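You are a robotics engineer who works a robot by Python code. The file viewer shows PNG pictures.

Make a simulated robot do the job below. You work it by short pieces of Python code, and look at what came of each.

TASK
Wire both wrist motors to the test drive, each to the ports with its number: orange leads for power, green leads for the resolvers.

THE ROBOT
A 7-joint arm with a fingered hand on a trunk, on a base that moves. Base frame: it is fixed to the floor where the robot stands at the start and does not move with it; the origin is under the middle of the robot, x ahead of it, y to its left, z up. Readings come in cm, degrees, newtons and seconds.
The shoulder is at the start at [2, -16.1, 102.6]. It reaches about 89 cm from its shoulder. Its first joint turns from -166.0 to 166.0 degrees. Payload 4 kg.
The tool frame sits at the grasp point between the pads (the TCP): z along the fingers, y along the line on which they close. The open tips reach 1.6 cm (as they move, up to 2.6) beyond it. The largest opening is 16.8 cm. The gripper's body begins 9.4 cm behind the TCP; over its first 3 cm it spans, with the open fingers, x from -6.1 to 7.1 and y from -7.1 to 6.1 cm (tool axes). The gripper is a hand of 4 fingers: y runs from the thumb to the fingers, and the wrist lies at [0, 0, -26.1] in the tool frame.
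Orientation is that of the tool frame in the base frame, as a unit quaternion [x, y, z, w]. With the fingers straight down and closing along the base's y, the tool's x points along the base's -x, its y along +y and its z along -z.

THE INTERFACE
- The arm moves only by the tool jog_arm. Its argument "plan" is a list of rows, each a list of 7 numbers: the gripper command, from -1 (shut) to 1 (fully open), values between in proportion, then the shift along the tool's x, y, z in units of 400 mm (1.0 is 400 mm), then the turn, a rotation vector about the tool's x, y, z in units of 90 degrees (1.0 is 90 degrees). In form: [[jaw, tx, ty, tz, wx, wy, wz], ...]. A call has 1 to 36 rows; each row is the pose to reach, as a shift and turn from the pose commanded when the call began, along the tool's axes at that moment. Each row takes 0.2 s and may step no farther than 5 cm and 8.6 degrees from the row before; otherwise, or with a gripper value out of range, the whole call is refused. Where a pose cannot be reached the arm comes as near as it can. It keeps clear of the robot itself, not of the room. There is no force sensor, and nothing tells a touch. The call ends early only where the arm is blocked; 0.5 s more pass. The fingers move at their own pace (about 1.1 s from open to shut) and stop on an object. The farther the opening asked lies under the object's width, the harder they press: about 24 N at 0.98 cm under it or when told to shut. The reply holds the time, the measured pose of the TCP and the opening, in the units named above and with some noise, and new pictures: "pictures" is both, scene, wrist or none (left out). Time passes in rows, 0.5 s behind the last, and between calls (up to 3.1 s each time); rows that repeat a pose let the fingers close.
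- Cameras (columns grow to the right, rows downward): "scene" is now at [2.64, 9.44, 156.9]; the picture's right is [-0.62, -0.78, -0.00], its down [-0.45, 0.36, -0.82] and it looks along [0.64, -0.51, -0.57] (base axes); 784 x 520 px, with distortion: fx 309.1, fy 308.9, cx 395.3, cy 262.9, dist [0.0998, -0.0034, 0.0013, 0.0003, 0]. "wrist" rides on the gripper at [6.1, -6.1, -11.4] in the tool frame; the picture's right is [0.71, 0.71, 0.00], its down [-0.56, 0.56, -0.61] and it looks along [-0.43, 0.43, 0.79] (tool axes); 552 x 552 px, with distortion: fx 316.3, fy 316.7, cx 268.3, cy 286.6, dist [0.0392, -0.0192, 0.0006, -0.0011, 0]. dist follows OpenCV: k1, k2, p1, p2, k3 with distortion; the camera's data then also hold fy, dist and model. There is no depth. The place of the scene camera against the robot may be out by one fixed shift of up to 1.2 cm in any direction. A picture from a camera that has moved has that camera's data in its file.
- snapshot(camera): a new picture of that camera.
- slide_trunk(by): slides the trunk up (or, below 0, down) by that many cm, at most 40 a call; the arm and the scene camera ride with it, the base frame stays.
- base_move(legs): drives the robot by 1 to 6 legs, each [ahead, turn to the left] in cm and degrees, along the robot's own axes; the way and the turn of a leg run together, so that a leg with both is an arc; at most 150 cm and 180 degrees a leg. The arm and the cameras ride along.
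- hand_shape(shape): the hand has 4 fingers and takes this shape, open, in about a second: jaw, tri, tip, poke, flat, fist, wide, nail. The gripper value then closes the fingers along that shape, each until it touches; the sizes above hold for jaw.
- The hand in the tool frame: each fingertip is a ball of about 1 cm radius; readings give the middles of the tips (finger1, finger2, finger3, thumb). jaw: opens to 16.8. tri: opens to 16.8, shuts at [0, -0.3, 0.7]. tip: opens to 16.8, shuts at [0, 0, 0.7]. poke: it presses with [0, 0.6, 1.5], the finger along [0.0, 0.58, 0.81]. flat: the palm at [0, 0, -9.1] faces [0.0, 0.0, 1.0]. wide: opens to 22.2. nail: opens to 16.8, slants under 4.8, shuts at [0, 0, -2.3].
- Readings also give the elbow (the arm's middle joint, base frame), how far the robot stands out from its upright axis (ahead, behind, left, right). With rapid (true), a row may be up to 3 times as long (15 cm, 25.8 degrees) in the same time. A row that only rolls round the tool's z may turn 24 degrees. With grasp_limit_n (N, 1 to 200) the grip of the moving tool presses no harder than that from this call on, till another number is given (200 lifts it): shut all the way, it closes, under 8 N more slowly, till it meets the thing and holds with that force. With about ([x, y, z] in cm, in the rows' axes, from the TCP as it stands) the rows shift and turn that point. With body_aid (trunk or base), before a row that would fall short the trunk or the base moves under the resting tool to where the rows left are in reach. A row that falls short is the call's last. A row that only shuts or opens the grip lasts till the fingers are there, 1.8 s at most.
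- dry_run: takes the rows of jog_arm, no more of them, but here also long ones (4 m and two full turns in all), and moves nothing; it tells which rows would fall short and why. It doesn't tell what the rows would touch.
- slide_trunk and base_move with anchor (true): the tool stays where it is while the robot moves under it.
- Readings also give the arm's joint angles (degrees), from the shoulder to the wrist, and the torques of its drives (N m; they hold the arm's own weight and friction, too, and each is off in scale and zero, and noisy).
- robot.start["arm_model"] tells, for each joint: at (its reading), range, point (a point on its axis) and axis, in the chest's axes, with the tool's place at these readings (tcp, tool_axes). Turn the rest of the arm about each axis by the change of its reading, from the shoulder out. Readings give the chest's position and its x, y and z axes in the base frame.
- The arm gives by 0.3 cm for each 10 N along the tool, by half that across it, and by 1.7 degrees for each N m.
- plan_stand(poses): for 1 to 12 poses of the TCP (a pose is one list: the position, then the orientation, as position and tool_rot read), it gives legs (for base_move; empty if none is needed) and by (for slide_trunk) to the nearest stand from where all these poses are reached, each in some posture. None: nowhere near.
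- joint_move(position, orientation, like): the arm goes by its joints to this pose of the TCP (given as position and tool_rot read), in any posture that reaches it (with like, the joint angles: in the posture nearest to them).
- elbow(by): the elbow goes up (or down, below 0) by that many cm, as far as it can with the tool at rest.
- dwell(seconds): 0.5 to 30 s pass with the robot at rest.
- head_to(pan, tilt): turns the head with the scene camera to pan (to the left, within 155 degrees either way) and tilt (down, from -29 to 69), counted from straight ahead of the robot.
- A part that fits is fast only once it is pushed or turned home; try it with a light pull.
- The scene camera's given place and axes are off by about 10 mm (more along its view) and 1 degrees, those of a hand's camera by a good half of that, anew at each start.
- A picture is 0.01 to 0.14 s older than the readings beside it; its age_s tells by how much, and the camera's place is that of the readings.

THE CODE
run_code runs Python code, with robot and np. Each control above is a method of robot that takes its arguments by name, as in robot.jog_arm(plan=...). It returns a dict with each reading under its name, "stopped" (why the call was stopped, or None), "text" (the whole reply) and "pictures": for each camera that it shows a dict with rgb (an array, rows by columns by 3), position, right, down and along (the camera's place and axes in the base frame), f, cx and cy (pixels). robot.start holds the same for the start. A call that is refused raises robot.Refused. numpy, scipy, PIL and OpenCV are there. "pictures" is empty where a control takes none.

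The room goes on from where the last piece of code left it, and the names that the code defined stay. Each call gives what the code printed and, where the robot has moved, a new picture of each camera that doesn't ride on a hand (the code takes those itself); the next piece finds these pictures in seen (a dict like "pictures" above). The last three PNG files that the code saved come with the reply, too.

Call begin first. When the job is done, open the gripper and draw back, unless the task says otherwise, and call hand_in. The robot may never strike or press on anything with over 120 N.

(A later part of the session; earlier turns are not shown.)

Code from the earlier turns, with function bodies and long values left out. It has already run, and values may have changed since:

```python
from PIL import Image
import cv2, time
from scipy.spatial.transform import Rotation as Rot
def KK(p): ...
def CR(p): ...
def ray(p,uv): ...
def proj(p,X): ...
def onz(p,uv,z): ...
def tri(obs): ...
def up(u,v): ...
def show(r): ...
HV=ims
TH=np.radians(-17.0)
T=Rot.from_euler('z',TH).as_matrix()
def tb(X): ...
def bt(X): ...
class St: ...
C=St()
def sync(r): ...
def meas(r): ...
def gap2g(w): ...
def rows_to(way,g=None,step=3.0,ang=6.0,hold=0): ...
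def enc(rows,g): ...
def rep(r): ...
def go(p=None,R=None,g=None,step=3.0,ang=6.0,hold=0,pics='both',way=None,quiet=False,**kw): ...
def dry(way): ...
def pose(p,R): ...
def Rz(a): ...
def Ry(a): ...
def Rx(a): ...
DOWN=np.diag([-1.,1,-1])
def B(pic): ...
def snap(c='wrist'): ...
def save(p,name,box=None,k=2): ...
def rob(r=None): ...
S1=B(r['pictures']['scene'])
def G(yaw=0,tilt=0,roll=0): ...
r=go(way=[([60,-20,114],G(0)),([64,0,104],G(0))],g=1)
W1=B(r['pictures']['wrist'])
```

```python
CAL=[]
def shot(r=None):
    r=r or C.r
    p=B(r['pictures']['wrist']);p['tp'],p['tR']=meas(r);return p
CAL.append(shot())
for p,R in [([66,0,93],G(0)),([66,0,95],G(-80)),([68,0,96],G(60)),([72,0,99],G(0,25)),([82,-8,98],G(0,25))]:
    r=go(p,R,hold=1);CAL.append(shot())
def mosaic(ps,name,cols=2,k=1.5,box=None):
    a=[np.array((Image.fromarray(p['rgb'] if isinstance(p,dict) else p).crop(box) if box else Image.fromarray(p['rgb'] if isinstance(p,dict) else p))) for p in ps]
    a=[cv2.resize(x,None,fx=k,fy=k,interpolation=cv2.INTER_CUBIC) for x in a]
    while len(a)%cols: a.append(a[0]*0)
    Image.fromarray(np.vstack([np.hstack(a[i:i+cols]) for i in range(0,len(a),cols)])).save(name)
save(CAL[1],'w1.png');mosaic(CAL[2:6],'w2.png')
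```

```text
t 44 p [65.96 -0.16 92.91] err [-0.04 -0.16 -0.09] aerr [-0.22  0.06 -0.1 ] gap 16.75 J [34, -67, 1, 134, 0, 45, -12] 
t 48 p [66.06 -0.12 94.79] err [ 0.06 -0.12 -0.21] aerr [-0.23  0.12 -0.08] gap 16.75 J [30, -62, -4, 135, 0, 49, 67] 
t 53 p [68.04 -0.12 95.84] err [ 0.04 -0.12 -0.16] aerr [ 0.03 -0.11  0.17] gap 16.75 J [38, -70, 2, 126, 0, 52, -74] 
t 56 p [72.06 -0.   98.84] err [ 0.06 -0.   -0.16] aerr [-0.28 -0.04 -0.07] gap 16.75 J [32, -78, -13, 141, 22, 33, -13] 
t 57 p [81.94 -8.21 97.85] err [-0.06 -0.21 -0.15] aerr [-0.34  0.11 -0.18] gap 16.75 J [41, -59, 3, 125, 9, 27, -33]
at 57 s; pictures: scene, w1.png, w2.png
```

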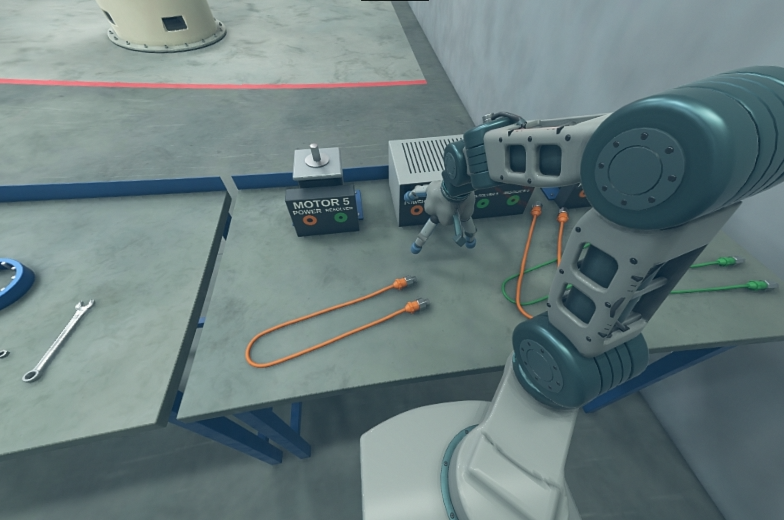

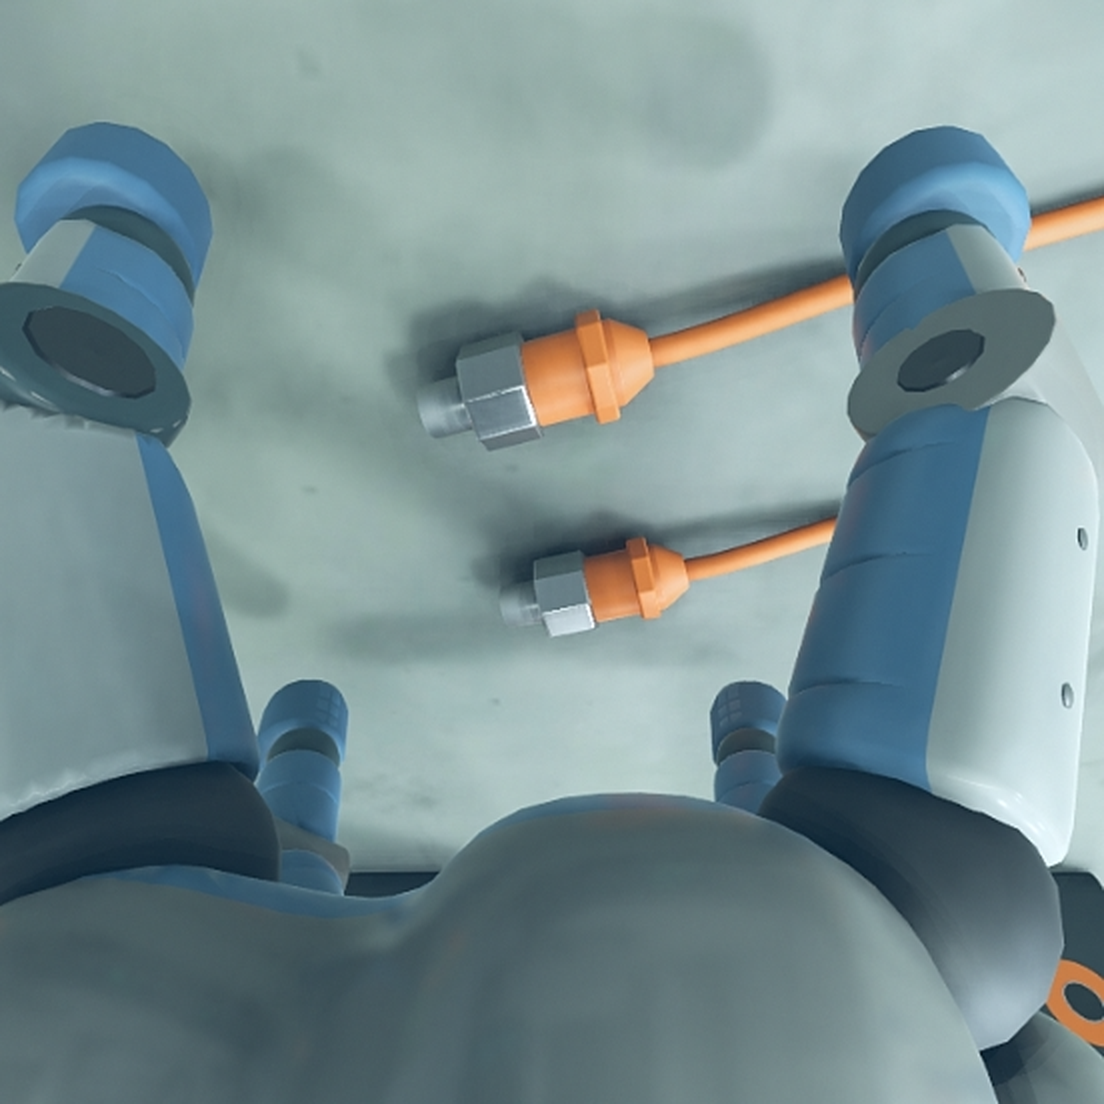

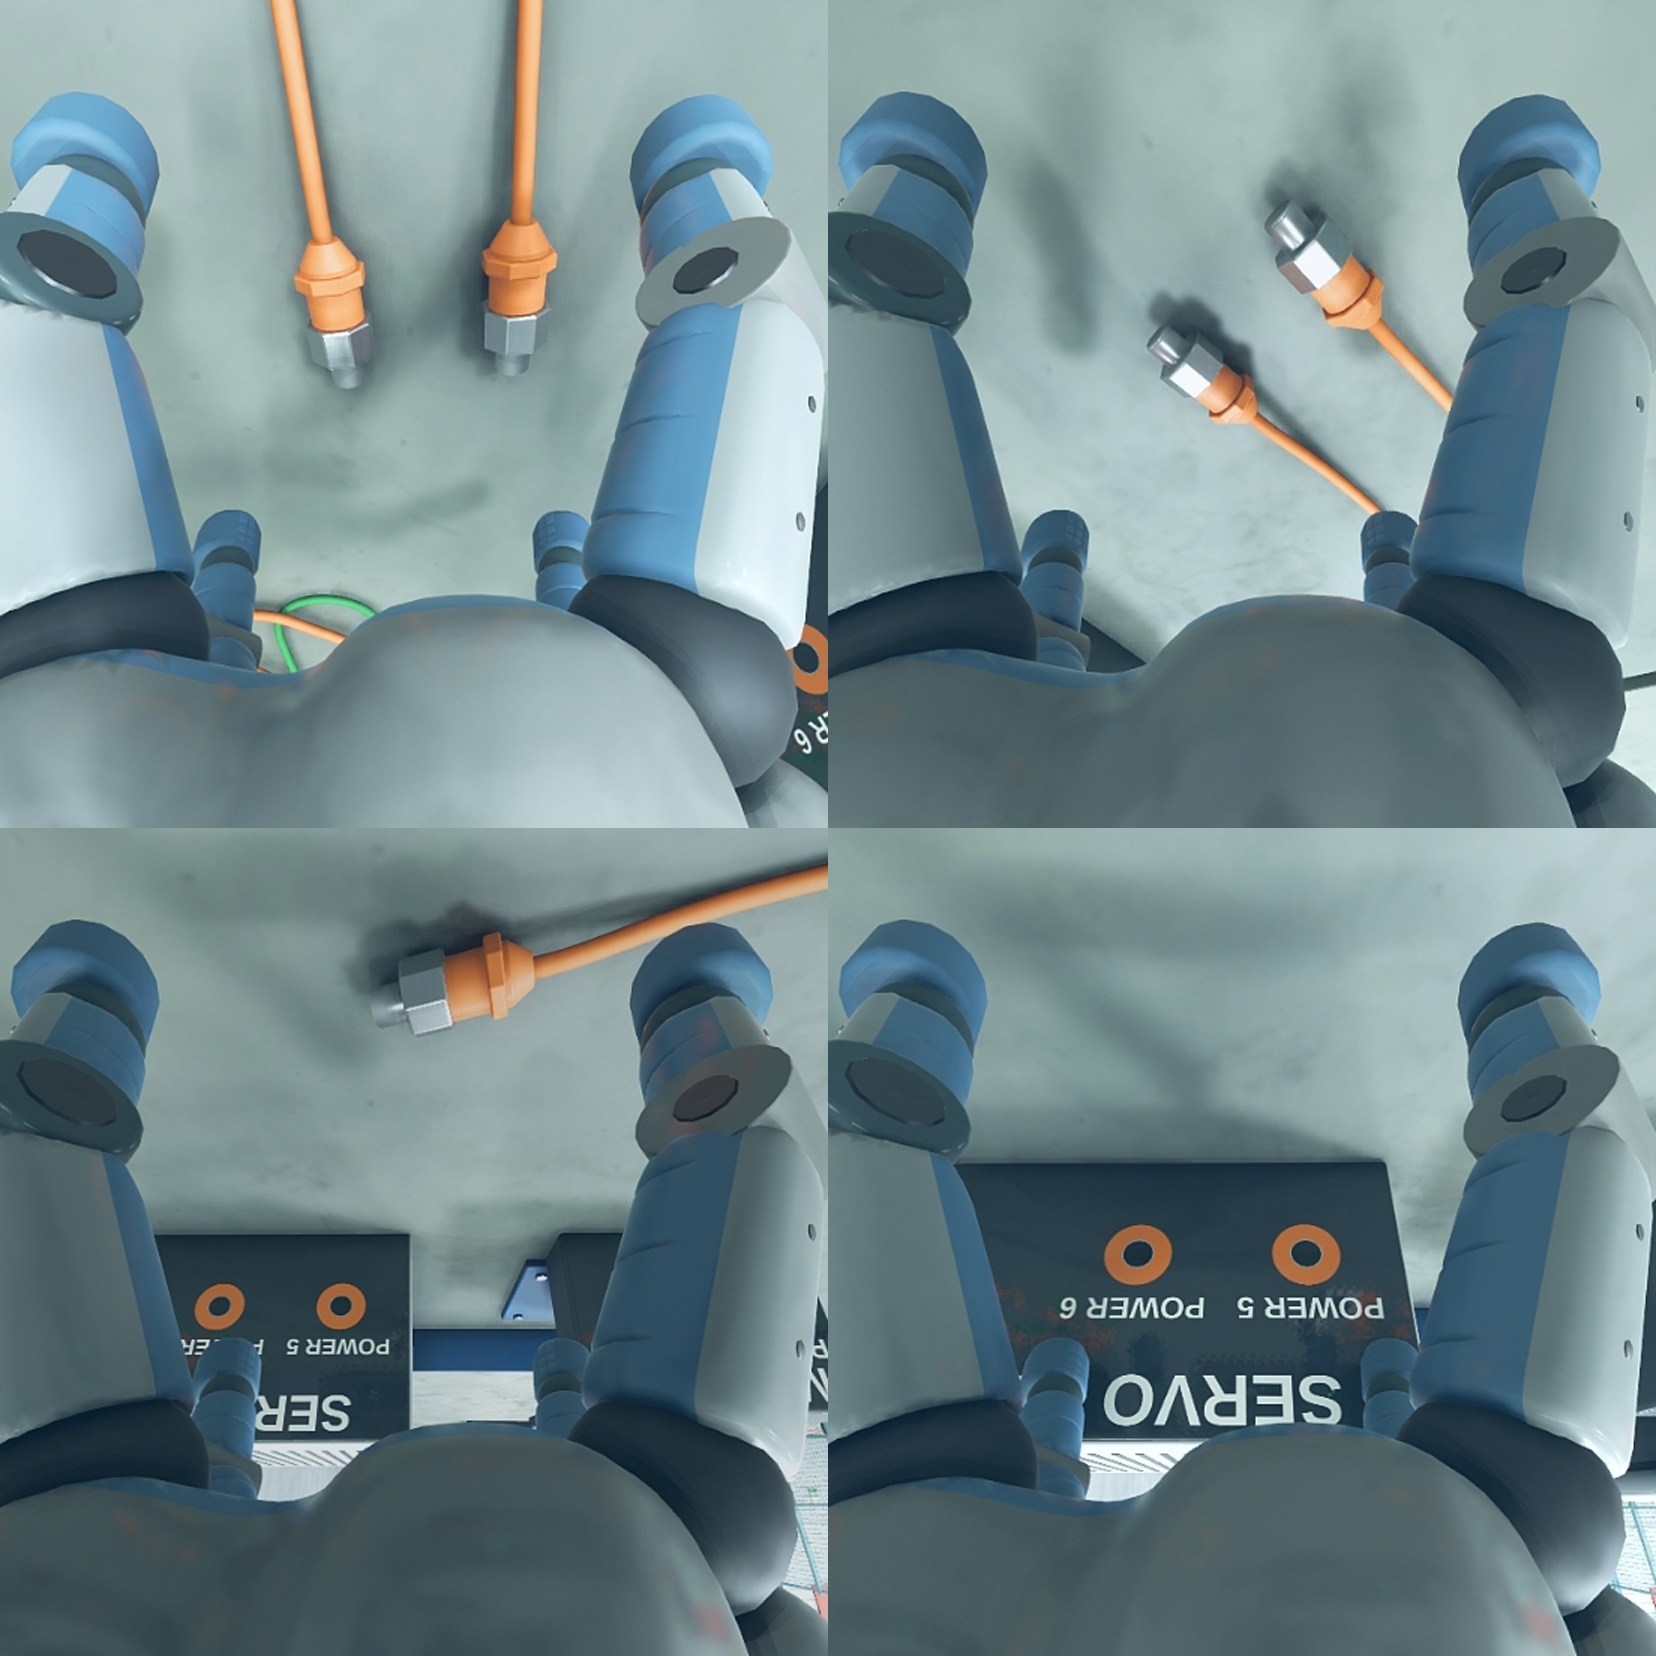

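```python
n0=len(CAL)
for p,R in [([84,-10,96],G(0,20)),([82,-14,97],G(25,30)),([82,-6,97],G(-25,30)),([80,-11,99],G(0,45)),([82,-11,99],G(0,25,20)),([82,-11,99],G(0,25,-20)),([83,-30,97],G(0,25)),([80,-25,98],G(-20,35)),([78,-24,100],G(20,20)),([83,18,97],G(0,25)),([80,12,98],G(20,35)),([80,22,98],G(-15,20))]:
    r=go(p,R,hold=2);CAL.append(shot())
mosaic([p['rgb'][::-1,::-1].copy() for p in CAL[n0:]],'w2.png',cols=4,k=0.9)
```

```text
t 58 p [82.99 -9.95 96.06] err [-1.01  0.05  0.06] aerr [-0.27 -0.65  1.26] gap 16.68 J [44, -57, 11, 118, 5, 31, -37] 
t 60 p [ 81.07 -13.96  96.64] err [-0.93  0.04 -0.36] aerr [ 0.03  0.76 -0.79] gap 16.76 J [59, -55, 10, 123, -14, 21, -64] 
t 63 p [81.31 -6.08 96.91] err [-0.69 -0.08 -0.09] aerr [-0.02 -0.55  0.58] gap 16.66 J [30, -64, 5, 130, 28, 25, -3] 
t 65 p [ 80.01 -11.04  98.89] err [ 0.01 -0.04 -0.11] aerr [-0.25  0.11 -0.12] gap 16.7 J [52, -76, -4, 145, 17, -3, -27] 
t 66 p [ 82.06 -10.93  98.81] err [ 0.06  0.07 -0.19] aerr [-0.27 -0.07 -0.02] gap 16.73 J [59, -55, 10, 118, -22, 25, -31] 
t 68 p [ 82.06 -11.14  98.75] err [ 0.06 -0.14 -0.25] aerr [-0.29  0.28 -0.09] gap 16.73 J [41, -73, 10, 120, 35, 32, -41] 
t 70 p [ 82.94 -30.08  97.02] err [-0.06 -0.08  0.02] aerr [-0.19 -0.08  0.05] gap 16.73 J [65, -48, 17, 109, -8, 30, -57] 
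t 71 p [ 80.03 -25.1   97.93] err [ 0.03 -0.1  -0.07] aerr [-0.31  0.    0.16] gap 16.73 J [59, -61, 2, 132, 13, 12, -29] 
t 73 p [ 77.93 -24.1   99.82] err [-0.07 -0.1  -0.18] aerr [-0.31 -0.01 -0.03] gap 16.73 J [66, -51, 8, 113, -15, 41, -68] 
t 77 p [82.51 17.93 96.7 ] err [-0.49 -0.07 -0.3 ] aerr [-0.21  0.27  0.53] gap 16.67 J [20, -72, 24, 101, 24, 37, -11] 
t 78 p [80.06 12.04 97.72] err [ 0.06  0.04 -0.28] aerr [-0.33 -0.26  0.1 ] gap 16.71 J [36, -84, 10, 123, 16, 14, -26] 
t 80 p [79.96 21.99 97.79] err [-0.04 -0.01 -0.21] aerr [-0.19  0.27 -0.18] gap 16.71 J [10, -67, 26, 93, 31, 51, 2]
at 81 s; pictures: scene, w2.png
```

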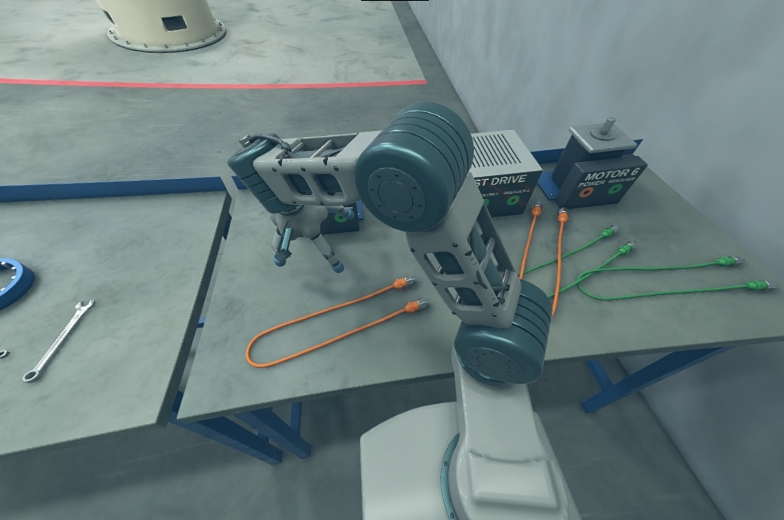

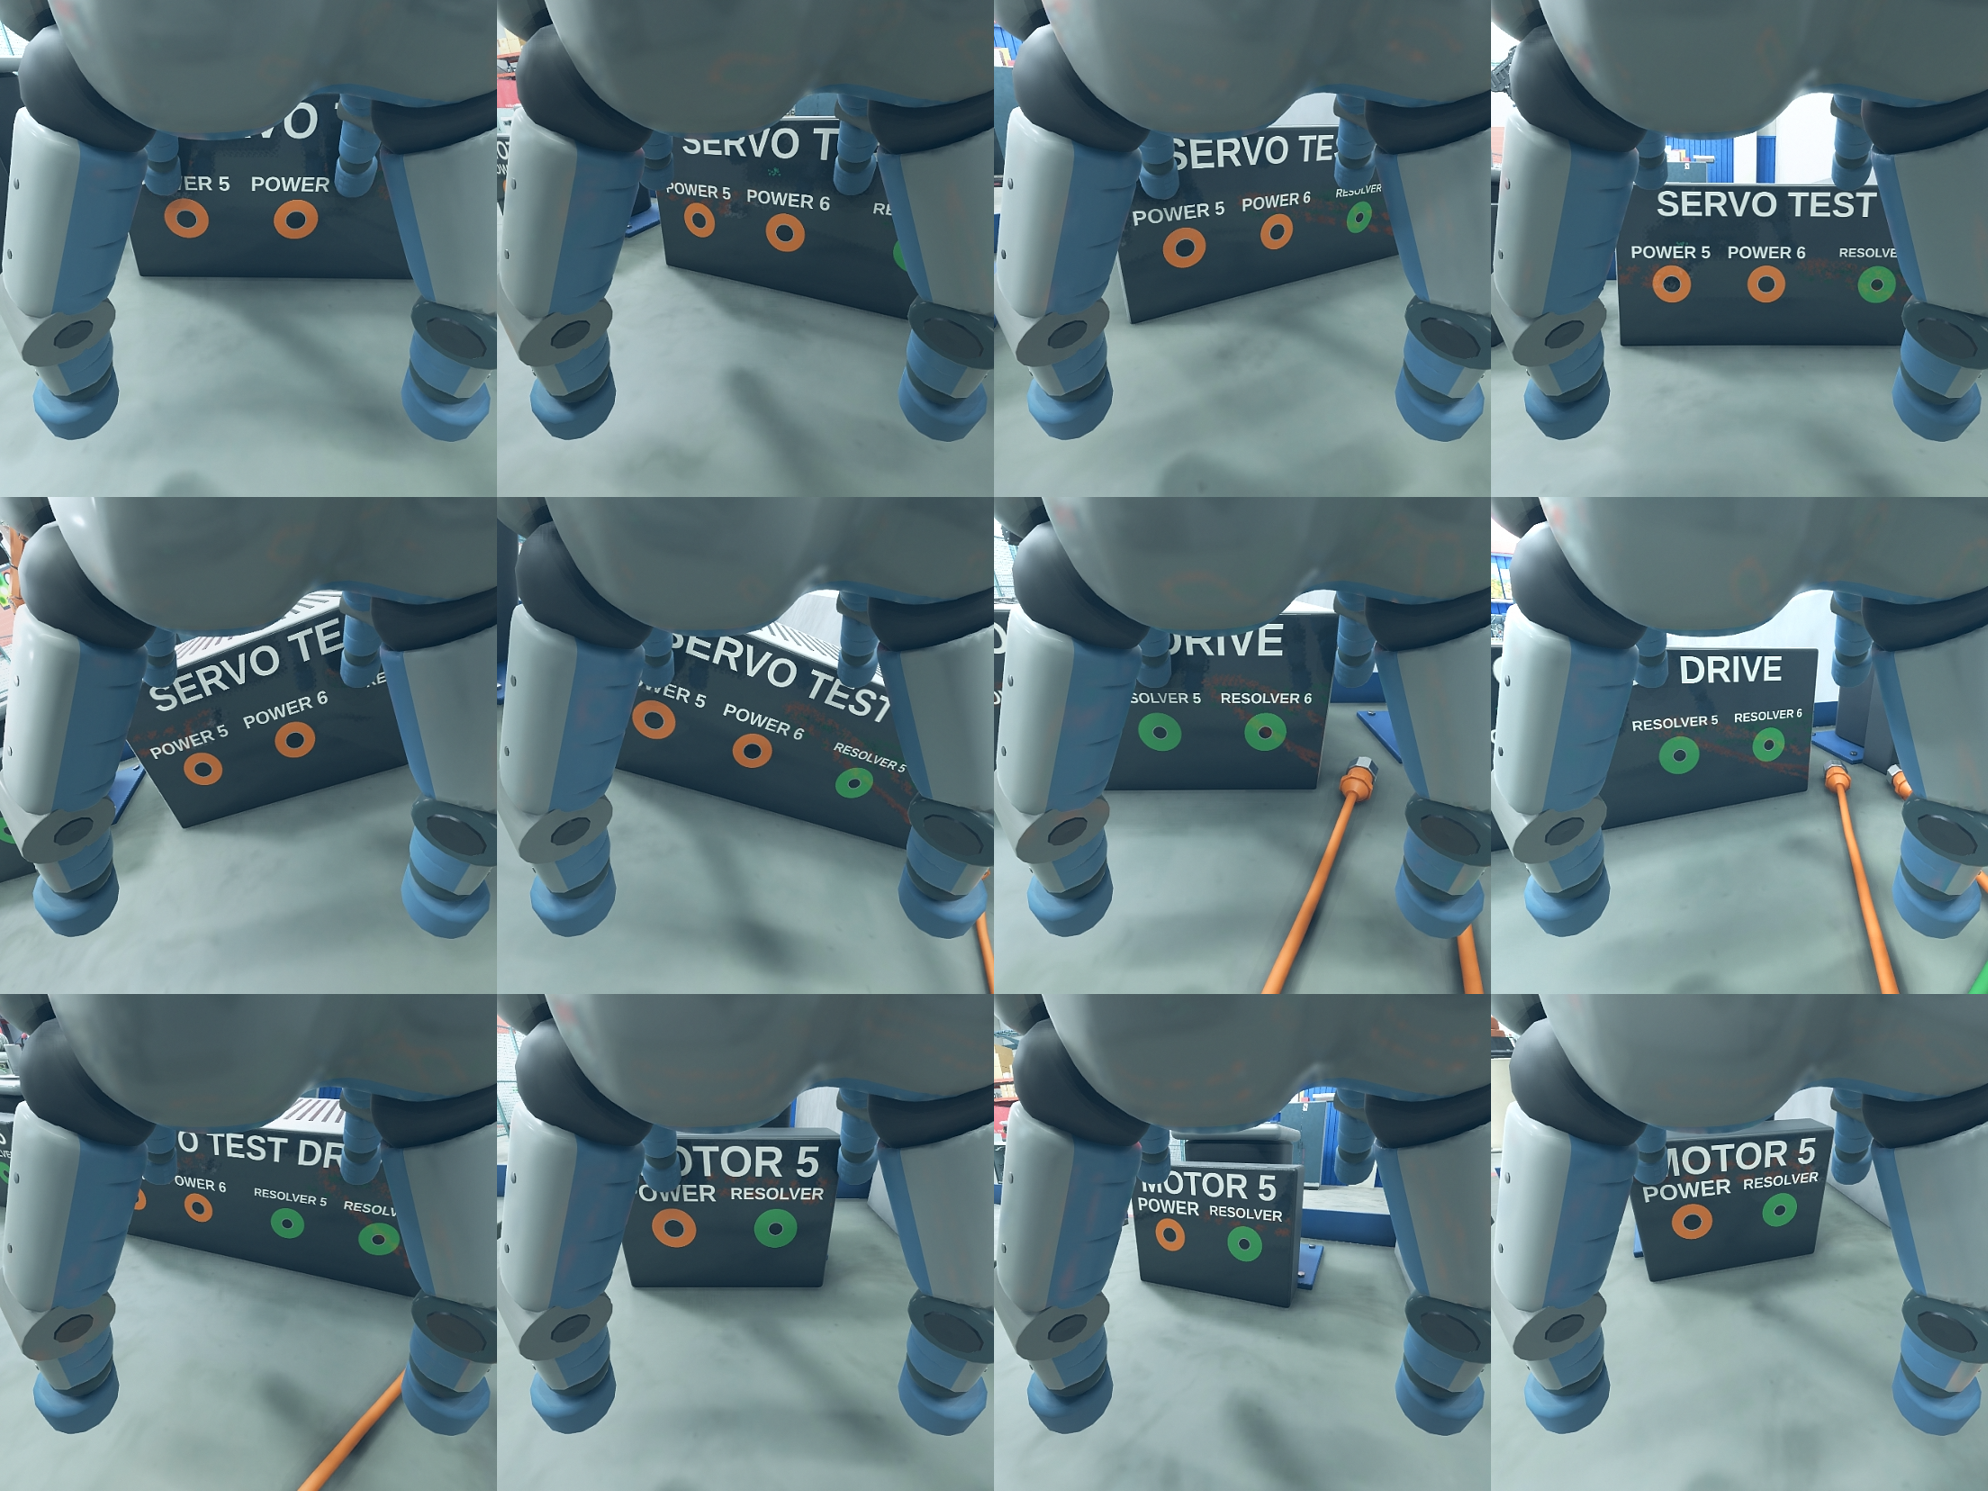

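```python
r=go([72,15,102],G(0,20))
def rings(p):
    im=p['rgb'].astype(float);out=[]
    R_,G_,B_=im[...,0],im[...,1],im[...,2]
    for col,sc,th in (('o',R_-B_,45),('g',G_-(R_+B_)/2,28)):
        sc4=cv2.resize(sc,None,fx=4,fy=4,interpolation=cv2.INTER_CUBIC)
        m=(sc4>th).astype(np.uint8)
        cs,h=cv2.findContours(m,cv2.RETR_CCOMP,cv2.CHAIN_APPROX_NONE)
        for i,c in enumerate(cs):
            if h[0][i][3]!=-1 or h[0][i][2]==-1 or len(c)<150: continue
            e=cv2.fitEllipse(c);a=cv2.contourArea(c);ea=np.pi*e[1][0]*e[1][1]/4
            if abs(a/ea-1)>0.02: continue
            pts=c[:,0].astype(float);q=(pts-e[0])@Rot.from_euler('z',e[2],degrees=True).as_matrix()[:2,:2]
            rr=np.hypot(q[:,0]/e[1][0]*2,q[:,1]/e[1][1]*2)
            if rr.std()>0.025: continue
            out.append((col,(np.array(e[0])+.5)/4-.5,(pts[::8]+.5)/4-.5))
    return out
P0=dict(m5p=[91,23,93],m5r=[91,15,93],dp5=[91,-5.5,93],dp6=[91,-14.5,93],dr5=[91,-24.5,93],dr6=[91,-33,93])
OBS=[]
for i,p in enumerate(CAL):
    for col,c,pts in rings(p):
        ks=[k for k in P0 if ('p' in k)==(col=='o')]
        d=[np.linalg.norm(proj(p,P0[k])-c) for k in ks];k=ks[int(np.argmin(d))]
        if min(d)<35: OBS.append((i,k,c,pts))
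for k in P0:
    o=[(CAL[i],c) for i,kk,c,_ in OBS if kk==k]
    print(k,len(o),tri(o) if len(o)>1 else None)
```

```text
t 82 p [ 71.89  14.97 101.82] err [-0.11 -0.03 -0.18] aerr [-0.03 -0.16 -0.09] gap 16.71 J [21, -83, 3, 116, 27, 48, -5] 
m5p 3 (array([89.65, 24.05, 93.7 ]), array([0.05, 0.1 , 0.14]))
m5r 3 (array([89.73, 16.18, 93.7 ]), array([0.03, 0.1 , 0.13]))
dp5 9 (array([90.15, -4.47, 93.65]), array([0.16, 0.2 , 0.  , 0.08, 0.05, 0.03, 0.09, 0.17, 0.26]))
dp6 9 (array([ 90.4 , -12.88,  93.59]), array([0.17, 0.03, 0.02, 0.12, 0.06, 0.05, 0.19, 0.24, 0.12]))
dr5 6 (array([ 90.72, -22.94,  93.6 ]), array([0.05, 0.11, 0.11, 0.09, 0.07, 0.14]))
dr6 3 (array([ 90.52, -31.35,  93.76]), array([0.14, 0.03, 0.15]))
at 82 s; pictures: scene
```

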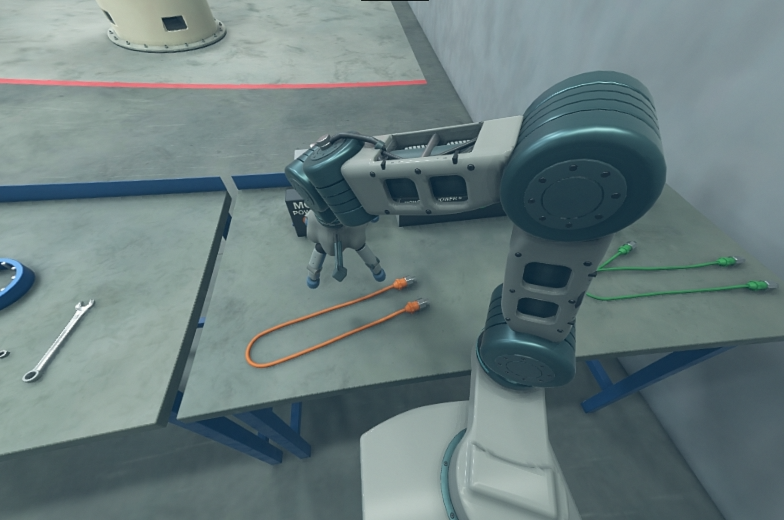

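```python
from scipy.optimize import least_squares
def camrel(p): return p['tR'].T@(p['position']-p['tp']), p['tR'].T@CR(p)
print(np.array([camrel(p)[0] for p in CAL[:6]]))
def fixcam(p,x):
    q=dict(p);Rc=CR(p);R2=Rc@Rot.from_rotvec(np.radians(x[3:6])).as_matrix()
    q['position']=np.array(p['position'])+Rc@x[:3];q['right'],q['down'],q['along']=R2.T;return q
# table features through rectified views
def ortho(p,z,u0,u1,v0,v1,s=20):
    uu,vv=np.meshgrid(np.arange(u1,u0,-1/s),np.arange(v1,v0,-1/s),indexing='ij')
    X=np.c_[uu.ravel(),vv.ravel(),np.full(uu.size,z)]
    c=(X-p['position'])@CR(p);x=c[:,0]/c[:,2];y=c[:,1]/c[:,2];k1,k2,p1,p2,k3=p['dist'];r2=x*x+y*y;f=1+k1*r2+k2*r2*r2
    xd=x*f+2*p1*x*y+p2*(r2+2*x*x);yd=y*f+p1*(r2+2*y*y)+2*p2*x*y
    bad=(c[:,2]<0.5)|(r2>2.5);xd[bad]=-9
    return cv2.remap(p['rgb'],(xd*p['f']+p['cx']).reshape(uu.shape).astype('f4'),(yd*p['fy']+p['cy']).reshape(uu.shape).astype('f4'),cv2.INTER_CUBIC)
print(tri([(CAL[0],(304,158)),(CAL[1],(325.5,176)),(CAL[2],(321/1.5,240/1.5)),(CAL[3],((1377-828)/1.5,322/1.5))]))
print(tri([(CAL[0],(194,206)),(CAL[1],(155,244.5))]),tri([(CAL[0],(255,288.5)),(CAL[1],(247,351))]),tri([(CAL[0],(176,73.5)),(CAL[1],(153.5,32))]))
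print(tri([(CAL[0],(273,365)),(CAL[4],(410/1.5,(1234-828)/1.5)),(CAL[5],((1385-828)/1.5,(1162-828)/1.5))]))
mosaic([np.clip((ortho(p,88.3,56,82,-14,10).astype(float)-110)*2.2,0,255).astype('u1') for p in CAL[:6]],'w2.png',cols=3,k=1.2)
```

```text
[[  6.14  -6.13 -11.58]
 [  6.18  -6.01 -11.38]
 [  5.96  -6.25 -11.39]
 [  6.05  -6.09 -11.44]
 [  6.2   -6.08 -11.51]
 [  6.18  -6.14 -11.51]]
(array([62.63,  2.79, 88.98]), array([0.13, 0.13, 0.22, 0.26]))
(array([67.78, -7.33, 86.49]), array([0.04, 0.04])) (array([77.32, -1.76, 87.14]), array([0.06, 0.06])) (array([57.5 , -7.83, 79.77]), array([0.96, 0.96]))
(array([90.56,  0.48, 87.48]), array([0.13, 0.06, 0.09]))
at 82 s; pictures: w2.png
```

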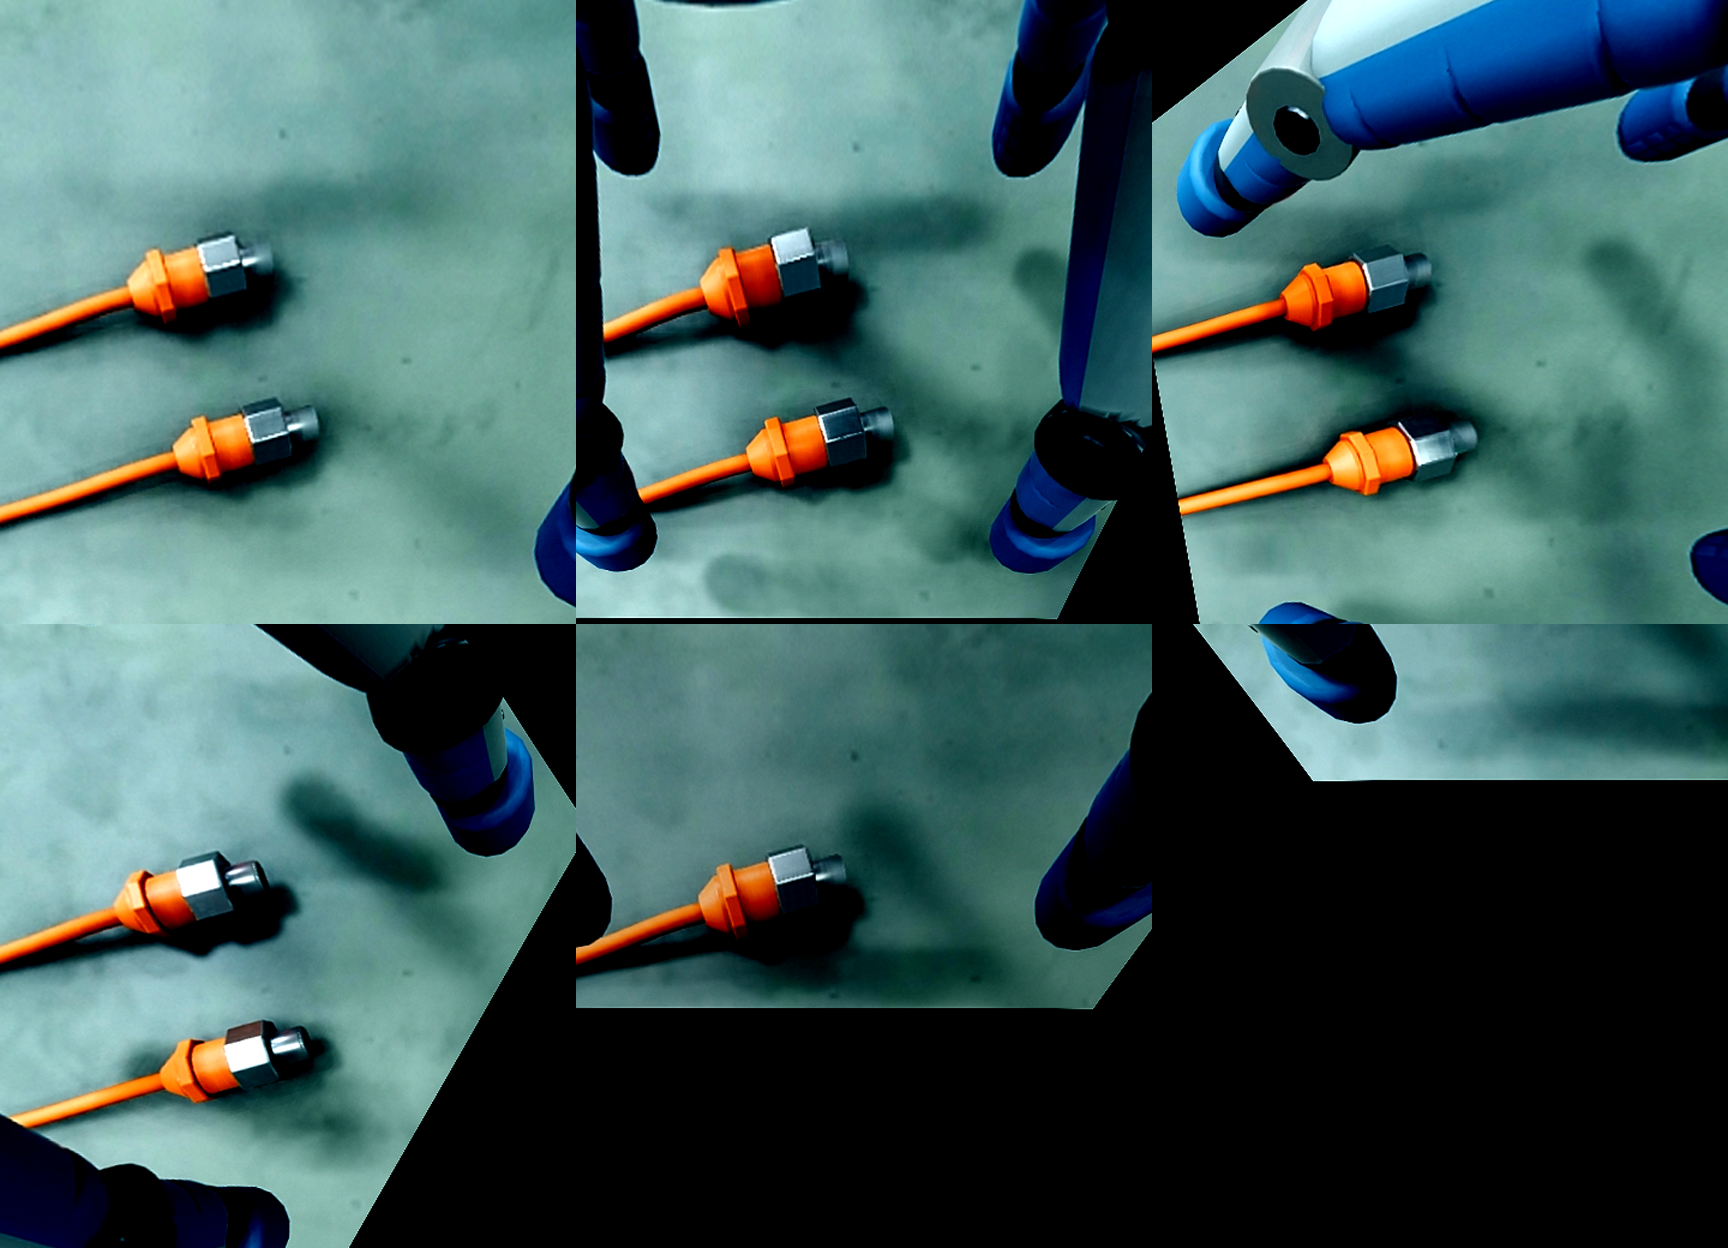

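```python
SP={'a':{0:(282,133),1:(280,147),2:(296,139),3:(288,126),4:(279,132),5:(290,121)},'b':{0:(406,360),1:(409,360),2:(412,356),3:(407,348)},'c':{0:(262,373),1:(260,372),2:(260,367),4:(254,371)}}
SPO=[]
for k,d in SP.items():
    for i,(x,y) in d.items():
        uv=proj(CAL[i],[82-y/24,10-x/24,88.3]);g=cv2.GaussianBlur(CAL[i]['rgb'].astype('f4').mean(2),(0,0),1.2);g=g-cv2.GaussianBlur(g,(0,0),4)
        x0,y0=np.round(uv).astype(int);w=-g[y0-3:y0+4,x0-3:x0+4];w=np.clip(w-w.max()*.5,0,None);yy,xx=np.mgrid[-3:4,-3:4]
        SPO.append((i,k,np.array([x0+(w*xx).sum()/w.sum(),y0+(w*yy).sum()/w.sum()])))
CORN=[(0,(273,365)),(4,(410/1.5,(1234-828)/1.5)),(5,((1385-828)/1.5,(1162-828)/1.5))]
cp0=np.array([6.1,-6.1,-11.4]);cR0=np.mean([camrel(p)[1] for p in CAL],0);u_,_,vt_=np.linalg.svd(cR0);cR0=u_@vt_
def fromtool(p):
    q=dict(p);q['position']=p['tp']+p['tR']@cp0;q['right'],q['down'],q['along']=(p['tR']@cR0).T;return q
KS=list(P0)
def res(x,cams):
    cs=[fixcam(p,x[:6]) for p in cams];zt=x[6];out=[]
    Pp=x[7:25].reshape(6,3);Sp=x[25:33].reshape(4,2);rad=x[33:35]
    for i,k,c,pts in OBS:
        X=Pp[KS.index(k)];rr=rad[0 if 'p' in k else 1]
        a=np.linspace(0,2*np.pi,16,endpoint=False);ring=X+rr*np.c_[0*a,np.cos(a),np.sin(a)]
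        e=cv2.fitEllipse(proj(cs[i],ring).astype('f4')) if 0 else None
        pr=proj(cs[i],ring);
        # centre of the projected ring, by area
        x_,y_=pr.T;x2,y2=np.roll(x_,-1),np.roll(y_,-1);cr=x_*y2-x2*y_;A=cr.sum()/2
        out+=list(np.array([((x_+x2)*cr).sum(),((y_+y2)*cr).sum()])/6/A-c)
        out.append((np.sqrt(abs(A)/0.9745/np.pi)-np.sqrt(cv2.contourArea(pts.astype('f4'))/np.pi)))
    for i,k,uv in SPO: out+=list(proj(cs[i],[*Sp['abc'.index(k)],zt])-uv)
    for i,uv in CORN: out+=list(0.7*(proj(cs[i],[*Sp[3],zt])-uv))
    out+=list(x[:3]/0.5*.5)+list(x[3:6]/0.5*.5)
    return np.array(out)
x0=np.r_[np.zeros(6),87.5,np.array([P0[k] for k in KS]).ravel(),77,-2,67,-7,66.5,-1,90.5,.5,1.8,1.7]
for nm,cams in (('pic',CAL),('tool',[fromtool(p) for p in CAL])):
    f=least_squares(res,x0,args=(cams,),loss='soft_l1');print(nm,np.sqrt(np.mean(f.fun**2)),f.x[:7],f.x[33:]);print(f.x[7:25].reshape(6,3),f.x[25:33])
    print(np.sqrt(np.diag(np.linalg.inv(f.jac.T@f.jac)))[:7]*np.sqrt(np.mean(f.fun**2)))
    globals()['X_'+nm]=f.x
```

```text
code13:8: RuntimeWarning: invalid value encountered in scalar divide
  SPO.append((i,k,np.array([x0+(w*xx).sum()/w.sum(),y0+(w*yy).sum()/w.sum()])))
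Traceback (most recent call last):
  File "code13", line 32, in <module>
    f=least_squares(res,x0,args=(cams,),loss='soft_l1');print(nm,np.sqrt(np.mean(f.fun**2)),f.x[:7],f.x[33:]);print(f.x[7:25].reshape(6,3),f.x[25:33])
ValueError: Residuals are not finite in the initial point.
at 82 s; pictures: none, as the robot has not moved
```

```python
print([(i,k) for i,k,uv in SPO if not np.isfinite(uv).all()])
SPO=[o for o in SPO if np.isfinite(o[2]).all()]
for nm,cams in (('pic',CAL),('tool',[fromtool(p) for p in CAL])):
    f=least_squares(res,x0,args=(cams,),loss='soft_l1');print(nm,np.sqrt(np.mean(f.fun**2)),f.x[:7],f.x[33:]);print(f.x[7:25].reshape(6,3),f.x[25:33])
    print(np.sqrt(np.diag(np.linalg.inv(f.jac.T@f.jac)))[:7]*np.sqrt(np.mean(f.fun**2)))
    globals()['X_'+nm]=f.x;print(f.fun[len(OBS)*3:])
print(np.array([np.r_[camrel(p)[0],np.degrees(Rot.from_matrix(camrel(p)[1]@cR0.T).as_rotvec())] for p in CAL]))
```

```text
[(2, 'b')]
pic 1.6330797224140925 [ 0.33  0.04 -0.49 -0.24 -0.14 -0.48 87.89] [1.68 1.71]
[[ 89.52  24.39  93.83]
 [ 89.66  16.44  93.87]
 [ 90.03  -4.16  93.81]
 [ 90.23 -12.63  93.82]
 [ 90.48 -22.68  93.84]
 [ 90.55 -31.16  93.91]] [76.92 -1.59 67.32 -6.94 66.59 -0.72 90.26  0.71]
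[0.18 0.26 0.16 0.41 0.33 0.28 0.31]
[ -0.13  -0.9   -1.82   1.22   2.6  -13.25   2.62  -0.33  -1.76  -0.16  -0.02   0.08  -0.03   0.25   0.23   1.95   0.84  -0.67   0.32   1.15   0.47  -5.56
  -7.82  -3.85  -4.32   3.18  -0.24  -0.41  -0.25   0.01   0.34   0.41   0.33   0.04  -0.49  -0.24  -0.14  -0.48]
tool 1.5892710067466702 [ 0.18  0.33 -0.61 -0.01 -0.13 -0.39 88.18] [1.68 1.72]
[[ 89.75  24.23  93.83]
 [ 89.86  16.2   93.89]
 [ 90.03  -4.33  93.98]
 [ 90.22 -12.79  93.98]
 [ 90.41 -22.78  93.94]
 [ 90.8  -31.32  93.87]] [76.96 -1.77 67.35 -7.03 66.66 -0.9  90.19  0.51]
[0.21 0.25 0.13 0.42 0.38 0.31 0.28]
[ -0.52  -0.52  -0.79   1.4    1.4  -11.8    0.82  -0.85  -1.82   0.12   0.33   0.03  -0.29   0.05   2.64   1.53   0.41  -1.73  -0.32   1.01   1.82  -5.72
  -8.6   -2.09  -3.91   3.21  -0.37  -0.26  -0.53   0.     0.67   0.43   0.18   0.33  -0.61  -0.01  -0.13  -0.39]
[[  6.14  -6.13 -11.58   0.16   0.09  -0.06]
 [  6.18  -6.01 -11.38   0.04   0.05   0.02]
 [  5.96  -6.25 -11.39   0.01  -0.01   0.02]
 [  6.05  -6.09 -11.44   0.01  -0.1    0.05]
 [  6.2   -6.08 -11.51   0.13   0.09   0.13]
 [  6.18  -6.14 -11.51  -0.05   0.02  -0.01]
 [  6.1   -6.06 -11.41   0.01  -0.    -0.06]
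 [  6.    -6.06 -11.38  -0.04   0.14  -0.07]
 [  6.    -6.01 -11.53  -0.05   0.03  -0.01]
 [  6.15  -6.2  -11.51   0.08   0.12  -0.01]
 [  6.17  -6.33 -11.68  -0.03  -0.    -0.04]
 [  6.08  -6.09 -11.66  -0.12  -0.13  -0.06]
 [  6.04  -6.11 -11.58   0.21   0.02  -0.03]
 [  6.06  -6.08 -11.5   -0.01  -0.19   0.18]
 [  6.05  -6.04 -11.49  -0.13   0.04  -0.1 ]
 [  6.06  -6.   -11.45  -0.02  -0.05   0.06]
 [  6.3   -6.03 -11.69  -0.04  -0.09   0.  ]
 [  6.17  -6.17 -11.44  -0.16  -0.02  -0.02]]
at 82 s; pictures: none, as the robot has not moved
```

```python
r=go([72,5,100],G(0,10),hold=0);print(camrel(shot())[0])
for i in range(4):
    r=go(hold=0);print(camrel(shot())[0], shot()['age_s'])
SPO=[]
for k,d in SP.items():
    for i,(x,y) in d.items():
        uv=proj(CAL[i],[82-y/24,10-x/24,88.3]);SPO.append((i,k,uv))
for nm,cams in (('pic',CAL),('tool',[fromtool(p) for p in CAL])):
    f=least_squares(res,x0,args=(cams,),loss='soft_l1');print(nm,np.sqrt(np.mean(f.fun**2)),f.x[:7],f.x[33:]);print(f.x[7:25].reshape(6,3),f.x[25:33])
    print(np.sqrt(np.diag(np.linalg.inv(f.jac.T@f.jac)))[:7]*np.sqrt(np.mean(f.fun**2)))
    globals()['X_'+nm]=f.x;print(f.fun[len(OBS)*3:]);print(np.c_[[o[0] for o in OBS],f.fun[:len(OBS)*3].reshape(-1,3)].T)
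```

```text
t 83 p [71.98  4.93 99.8 ] err [-0.02 -0.07 -0.2 ] aerr [-0.07 -0.16  0.26] gap 16.71 J [33, -75, 1, 120, 11, 52, -13] 
[  6.09  -6.08 -11.42]
t 84 p [72.02  4.91 99.81] err [ 0.02 -0.09 -0.19] aerr [-0.06 -0.16  0.11] gap 16.71 J [33, -75, 1, 119, 11, 52, -13] 
[  6.09  -6.09 -11.42] 0.049
t 84 p [72.02  4.93 99.81] err [ 0.02 -0.07 -0.19] aerr [-0.17 -0.13  0.1 ] gap 16.71 J [33, -75, 1, 119, 11, 52, -13] 
[  6.16  -6.11 -11.51] 0.049
t 84 p [72.02  4.94 99.81] err [ 0.02 -0.06 -0.19] aerr [-0.17 -0.13  0.1 ] gap 16.71 J [33, -75, 1, 119, 11, 52, -13] 
[  6.16  -6.11 -11.51] 0.049
t 84 p [72.02  4.94 99.81] err [ 0.02 -0.06 -0.19] aerr [-0.17 -0.13  0.1 ] gap 16.71 J [33, -75, 1, 119, 11, 52, -13] 
[  6.16  -6.11 -11.51] 0.05
pic 1.3250196496226743 [ 0.24 -0.09 -0.52 -0.18 -0.15 -0.52 87.85] [1.69 1.72]
[[ 89.52  24.33  93.64]
 [ 89.64  16.33  93.71]
 [ 90.01  -4.24  93.64]
 [ 90.18 -12.74  93.67]
 [ 90.4  -22.78  93.69]
 [ 90.57 -31.28  93.73]] [76.76 -1.76 67.34 -7.21 66.55 -0.7  90.03  0.59]
[0.16 0.24 0.15 0.34 0.32 0.24 0.31]
[-0.94 -0.7  -2.65  1.63  3.33 -7.22  4.91 -0.43 -2.23  0.33  0.31 -0.01 -1.45  2.16  1.23  1.39 -0.34 -3.3   0.48 -2.    1.59  0.46  0.07 -1.36 -4.73 -3.54
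 -3.77  5.1  -0.39 -0.44 -0.38  0.17  0.55  0.4   0.24 -0.09 -0.52 -0.18 -0.15 -0.52]
[[ 0.    4.    4.    5.    5.    6.    6.    7.    7.    8.    8.    8.    9.    9.    9.   10.   10.   11.   11.   11.   12.   12.   13.   13.   14.   14.
  14.   15.   15.   16.   16.   17.   17.  ]
 [ 0.14 -0.23 -0.51  0.42 -0.02  0.45  0.01 -0.51 -0.97 -0.24 -0.19 -0.4   0.99  0.81  0.17 -1.31 -1.71  1.54  1.72  1.56  0.7   0.26 -0.16 -0.63  0.6  -0.29
  -0.62  0.35  0.14  0.02  0.07 -0.24 -0.12]
 [-1.22 -0.19 -0.03  0.26  0.37  0.34 -0.06 -0.3  -0.22 -0.47 -0.08 -0.98  0.83  0.85  0.57  1.24  1.54 -0.87 -0.99 -1.1  -0.02  0.41 -0.35  0.42  0.47  0.33
   0.26 -0.17 -0.16 -0.67 -0.44  0.96  0.75]
 [-0.11  0.11  0.02  0.01 -0.1   0.18  0.04 -0.15  0.04  0.09  0.1   0.05 -0.16 -0.02  0.07 -0.03 -0.05  0.01  0.1   0.06 -0.1  -0.06 -0.27 -0.07 -0.04 -0.01
   0.16  0.01  0.21 -0.16 -0.06 -0.05 -0.01]]
tool 1.3374898972012588 [ 0.05  0.24 -0.64 -0.04 -0.06 -0.36 88.2 ] [1.69 1.73]
[[ 89.74  24.14  93.76]
 [ 89.84  16.08  93.82]
 [ 90.02  -4.43  93.91]
 [ 90.2  -12.91  93.91]
 [ 90.36 -22.89  93.89]
 [ 90.81 -31.44  93.78]] [76.86 -1.95 67.41 -7.24 66.69 -0.94 90.04  0.4 ]
[0.17 0.21 0.14 0.35 0.34 0.26 0.28]
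[-1.44 -0.5  -1.53  1.76  3.32 -6.37  2.27 -1.44 -2.36  0.56  0.64  0.04 -1.21  1.6   4.61  0.78 -0.37 -3.67  0.21 -3.09  0.28  0.33  0.67 -1.22 -4.29 -1.58
 -4.42  5.82 -0.47 -0.35 -0.64  0.12  0.85  0.47  0.05  0.24 -0.64 -0.04 -0.06 -0.36]
[[ 0.    4.    4.    5.    5.    6.    6.    7.    7.    8.    8.    8.    9.    9.    9.   10.   10.   11.   11.   11.   12.   12.   13.   13.   14.   14.
  14.   15.   15.   16.   16.   17.   17.  ]
 [ 0.02 -0.79 -0.82  0.45  0.43  0.76  0.5  -0.47 -0.72  0.09 -0.37  0.3   0.38  0.16 -0.31 -2.32 -1.35  0.79  0.5   0.46 -0.37  0.04 -0.3  -1.8   1.58  1.17
   0.57 -0.9  -0.52  1.    0.39  0.29  0.29]
 [-1.13 -0.82 -0.52 -0.23 -0.01 -0.23 -0.57 -0.6  -0.73  1.77  2.62  0.56 -0.41 -0.49 -1.21  1.29  1.23  0.88  0.62  0.17 -0.57 -0.68  0.11  1.17  1.08  0.49
   0.79  0.27  0.27 -0.55 -0.45  0.22  0.14]
 [-0.03  0.15  0.05  0.06 -0.04  0.13 -0.02 -0.19 -0.04  0.02 -0.    0.11 -0.16 -0.01  0.23  0.24  0.17  0.13  0.17  0.22 -0.19  0.1  -0.4  -0.06 -0.02  0.07
   0.02 -0.32  0.02 -0.18  0.05 -0.25 -0.1 ]]
at 84 s; pictures: scene
```

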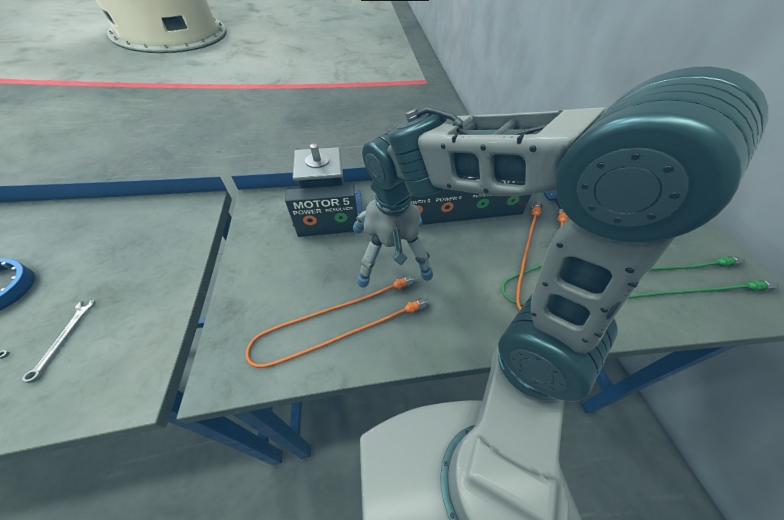

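```python
XC=X_pic[:6].copy()
def cam(r=None): return fixcam(shot(r),XC)
def intool(p):
    q=dict(p);q['position']=p['tR'].T@(p['position']-p['tp'])
    for k in('right','down','along'): q[k]=p['tR'].T@p[k]
    return q
def mark(p,pts,col=(255,0,0),k=2,im=None):
    if im is None: im=cv2.resize(p['rgb'],None,fx=k,fy=k,interpolation=cv2.INTER_CUBIC)
    for uv in np.atleast_2d(proj(p,pts)):
        if np.abs(uv).max()<3000: cv2.circle(im,tuple(int(round(x)) for x in (uv+.5)*k-.5),2,col,-1)
    return im
r=go([64,15,106],G(0,0),g=gap2g(3.8),hold=3);F1=cam();print(r['fingertips'])
im=mark(intool(F1),r['fingertips']);Image.fromarray(im).save('w.png')
Sx=B(r['pictures']['scene']);uv=proj(Sx,C.p);save(Sx,'s.png',(int(uv[0]-70),int(uv[1]-100),int(uv[0]+70),int(uv[1]+40)),6)
```

```text
t 86 p [ 63.96  14.78 105.78] err [-0.04 -0.22 -0.22] aerr [-0.31 -0.28 -0.26] gap 4.33 J [20, -75, -1, 108, 1, 73, 9] 
[[3.18, 0.08, 0.68], [-0.01, 3.18, 0.7], [-3.23, 0.0, 0.69], [-0.02, -2.96, 0.62]]
at 86 s; pictures: scene, w.png, s.png
```

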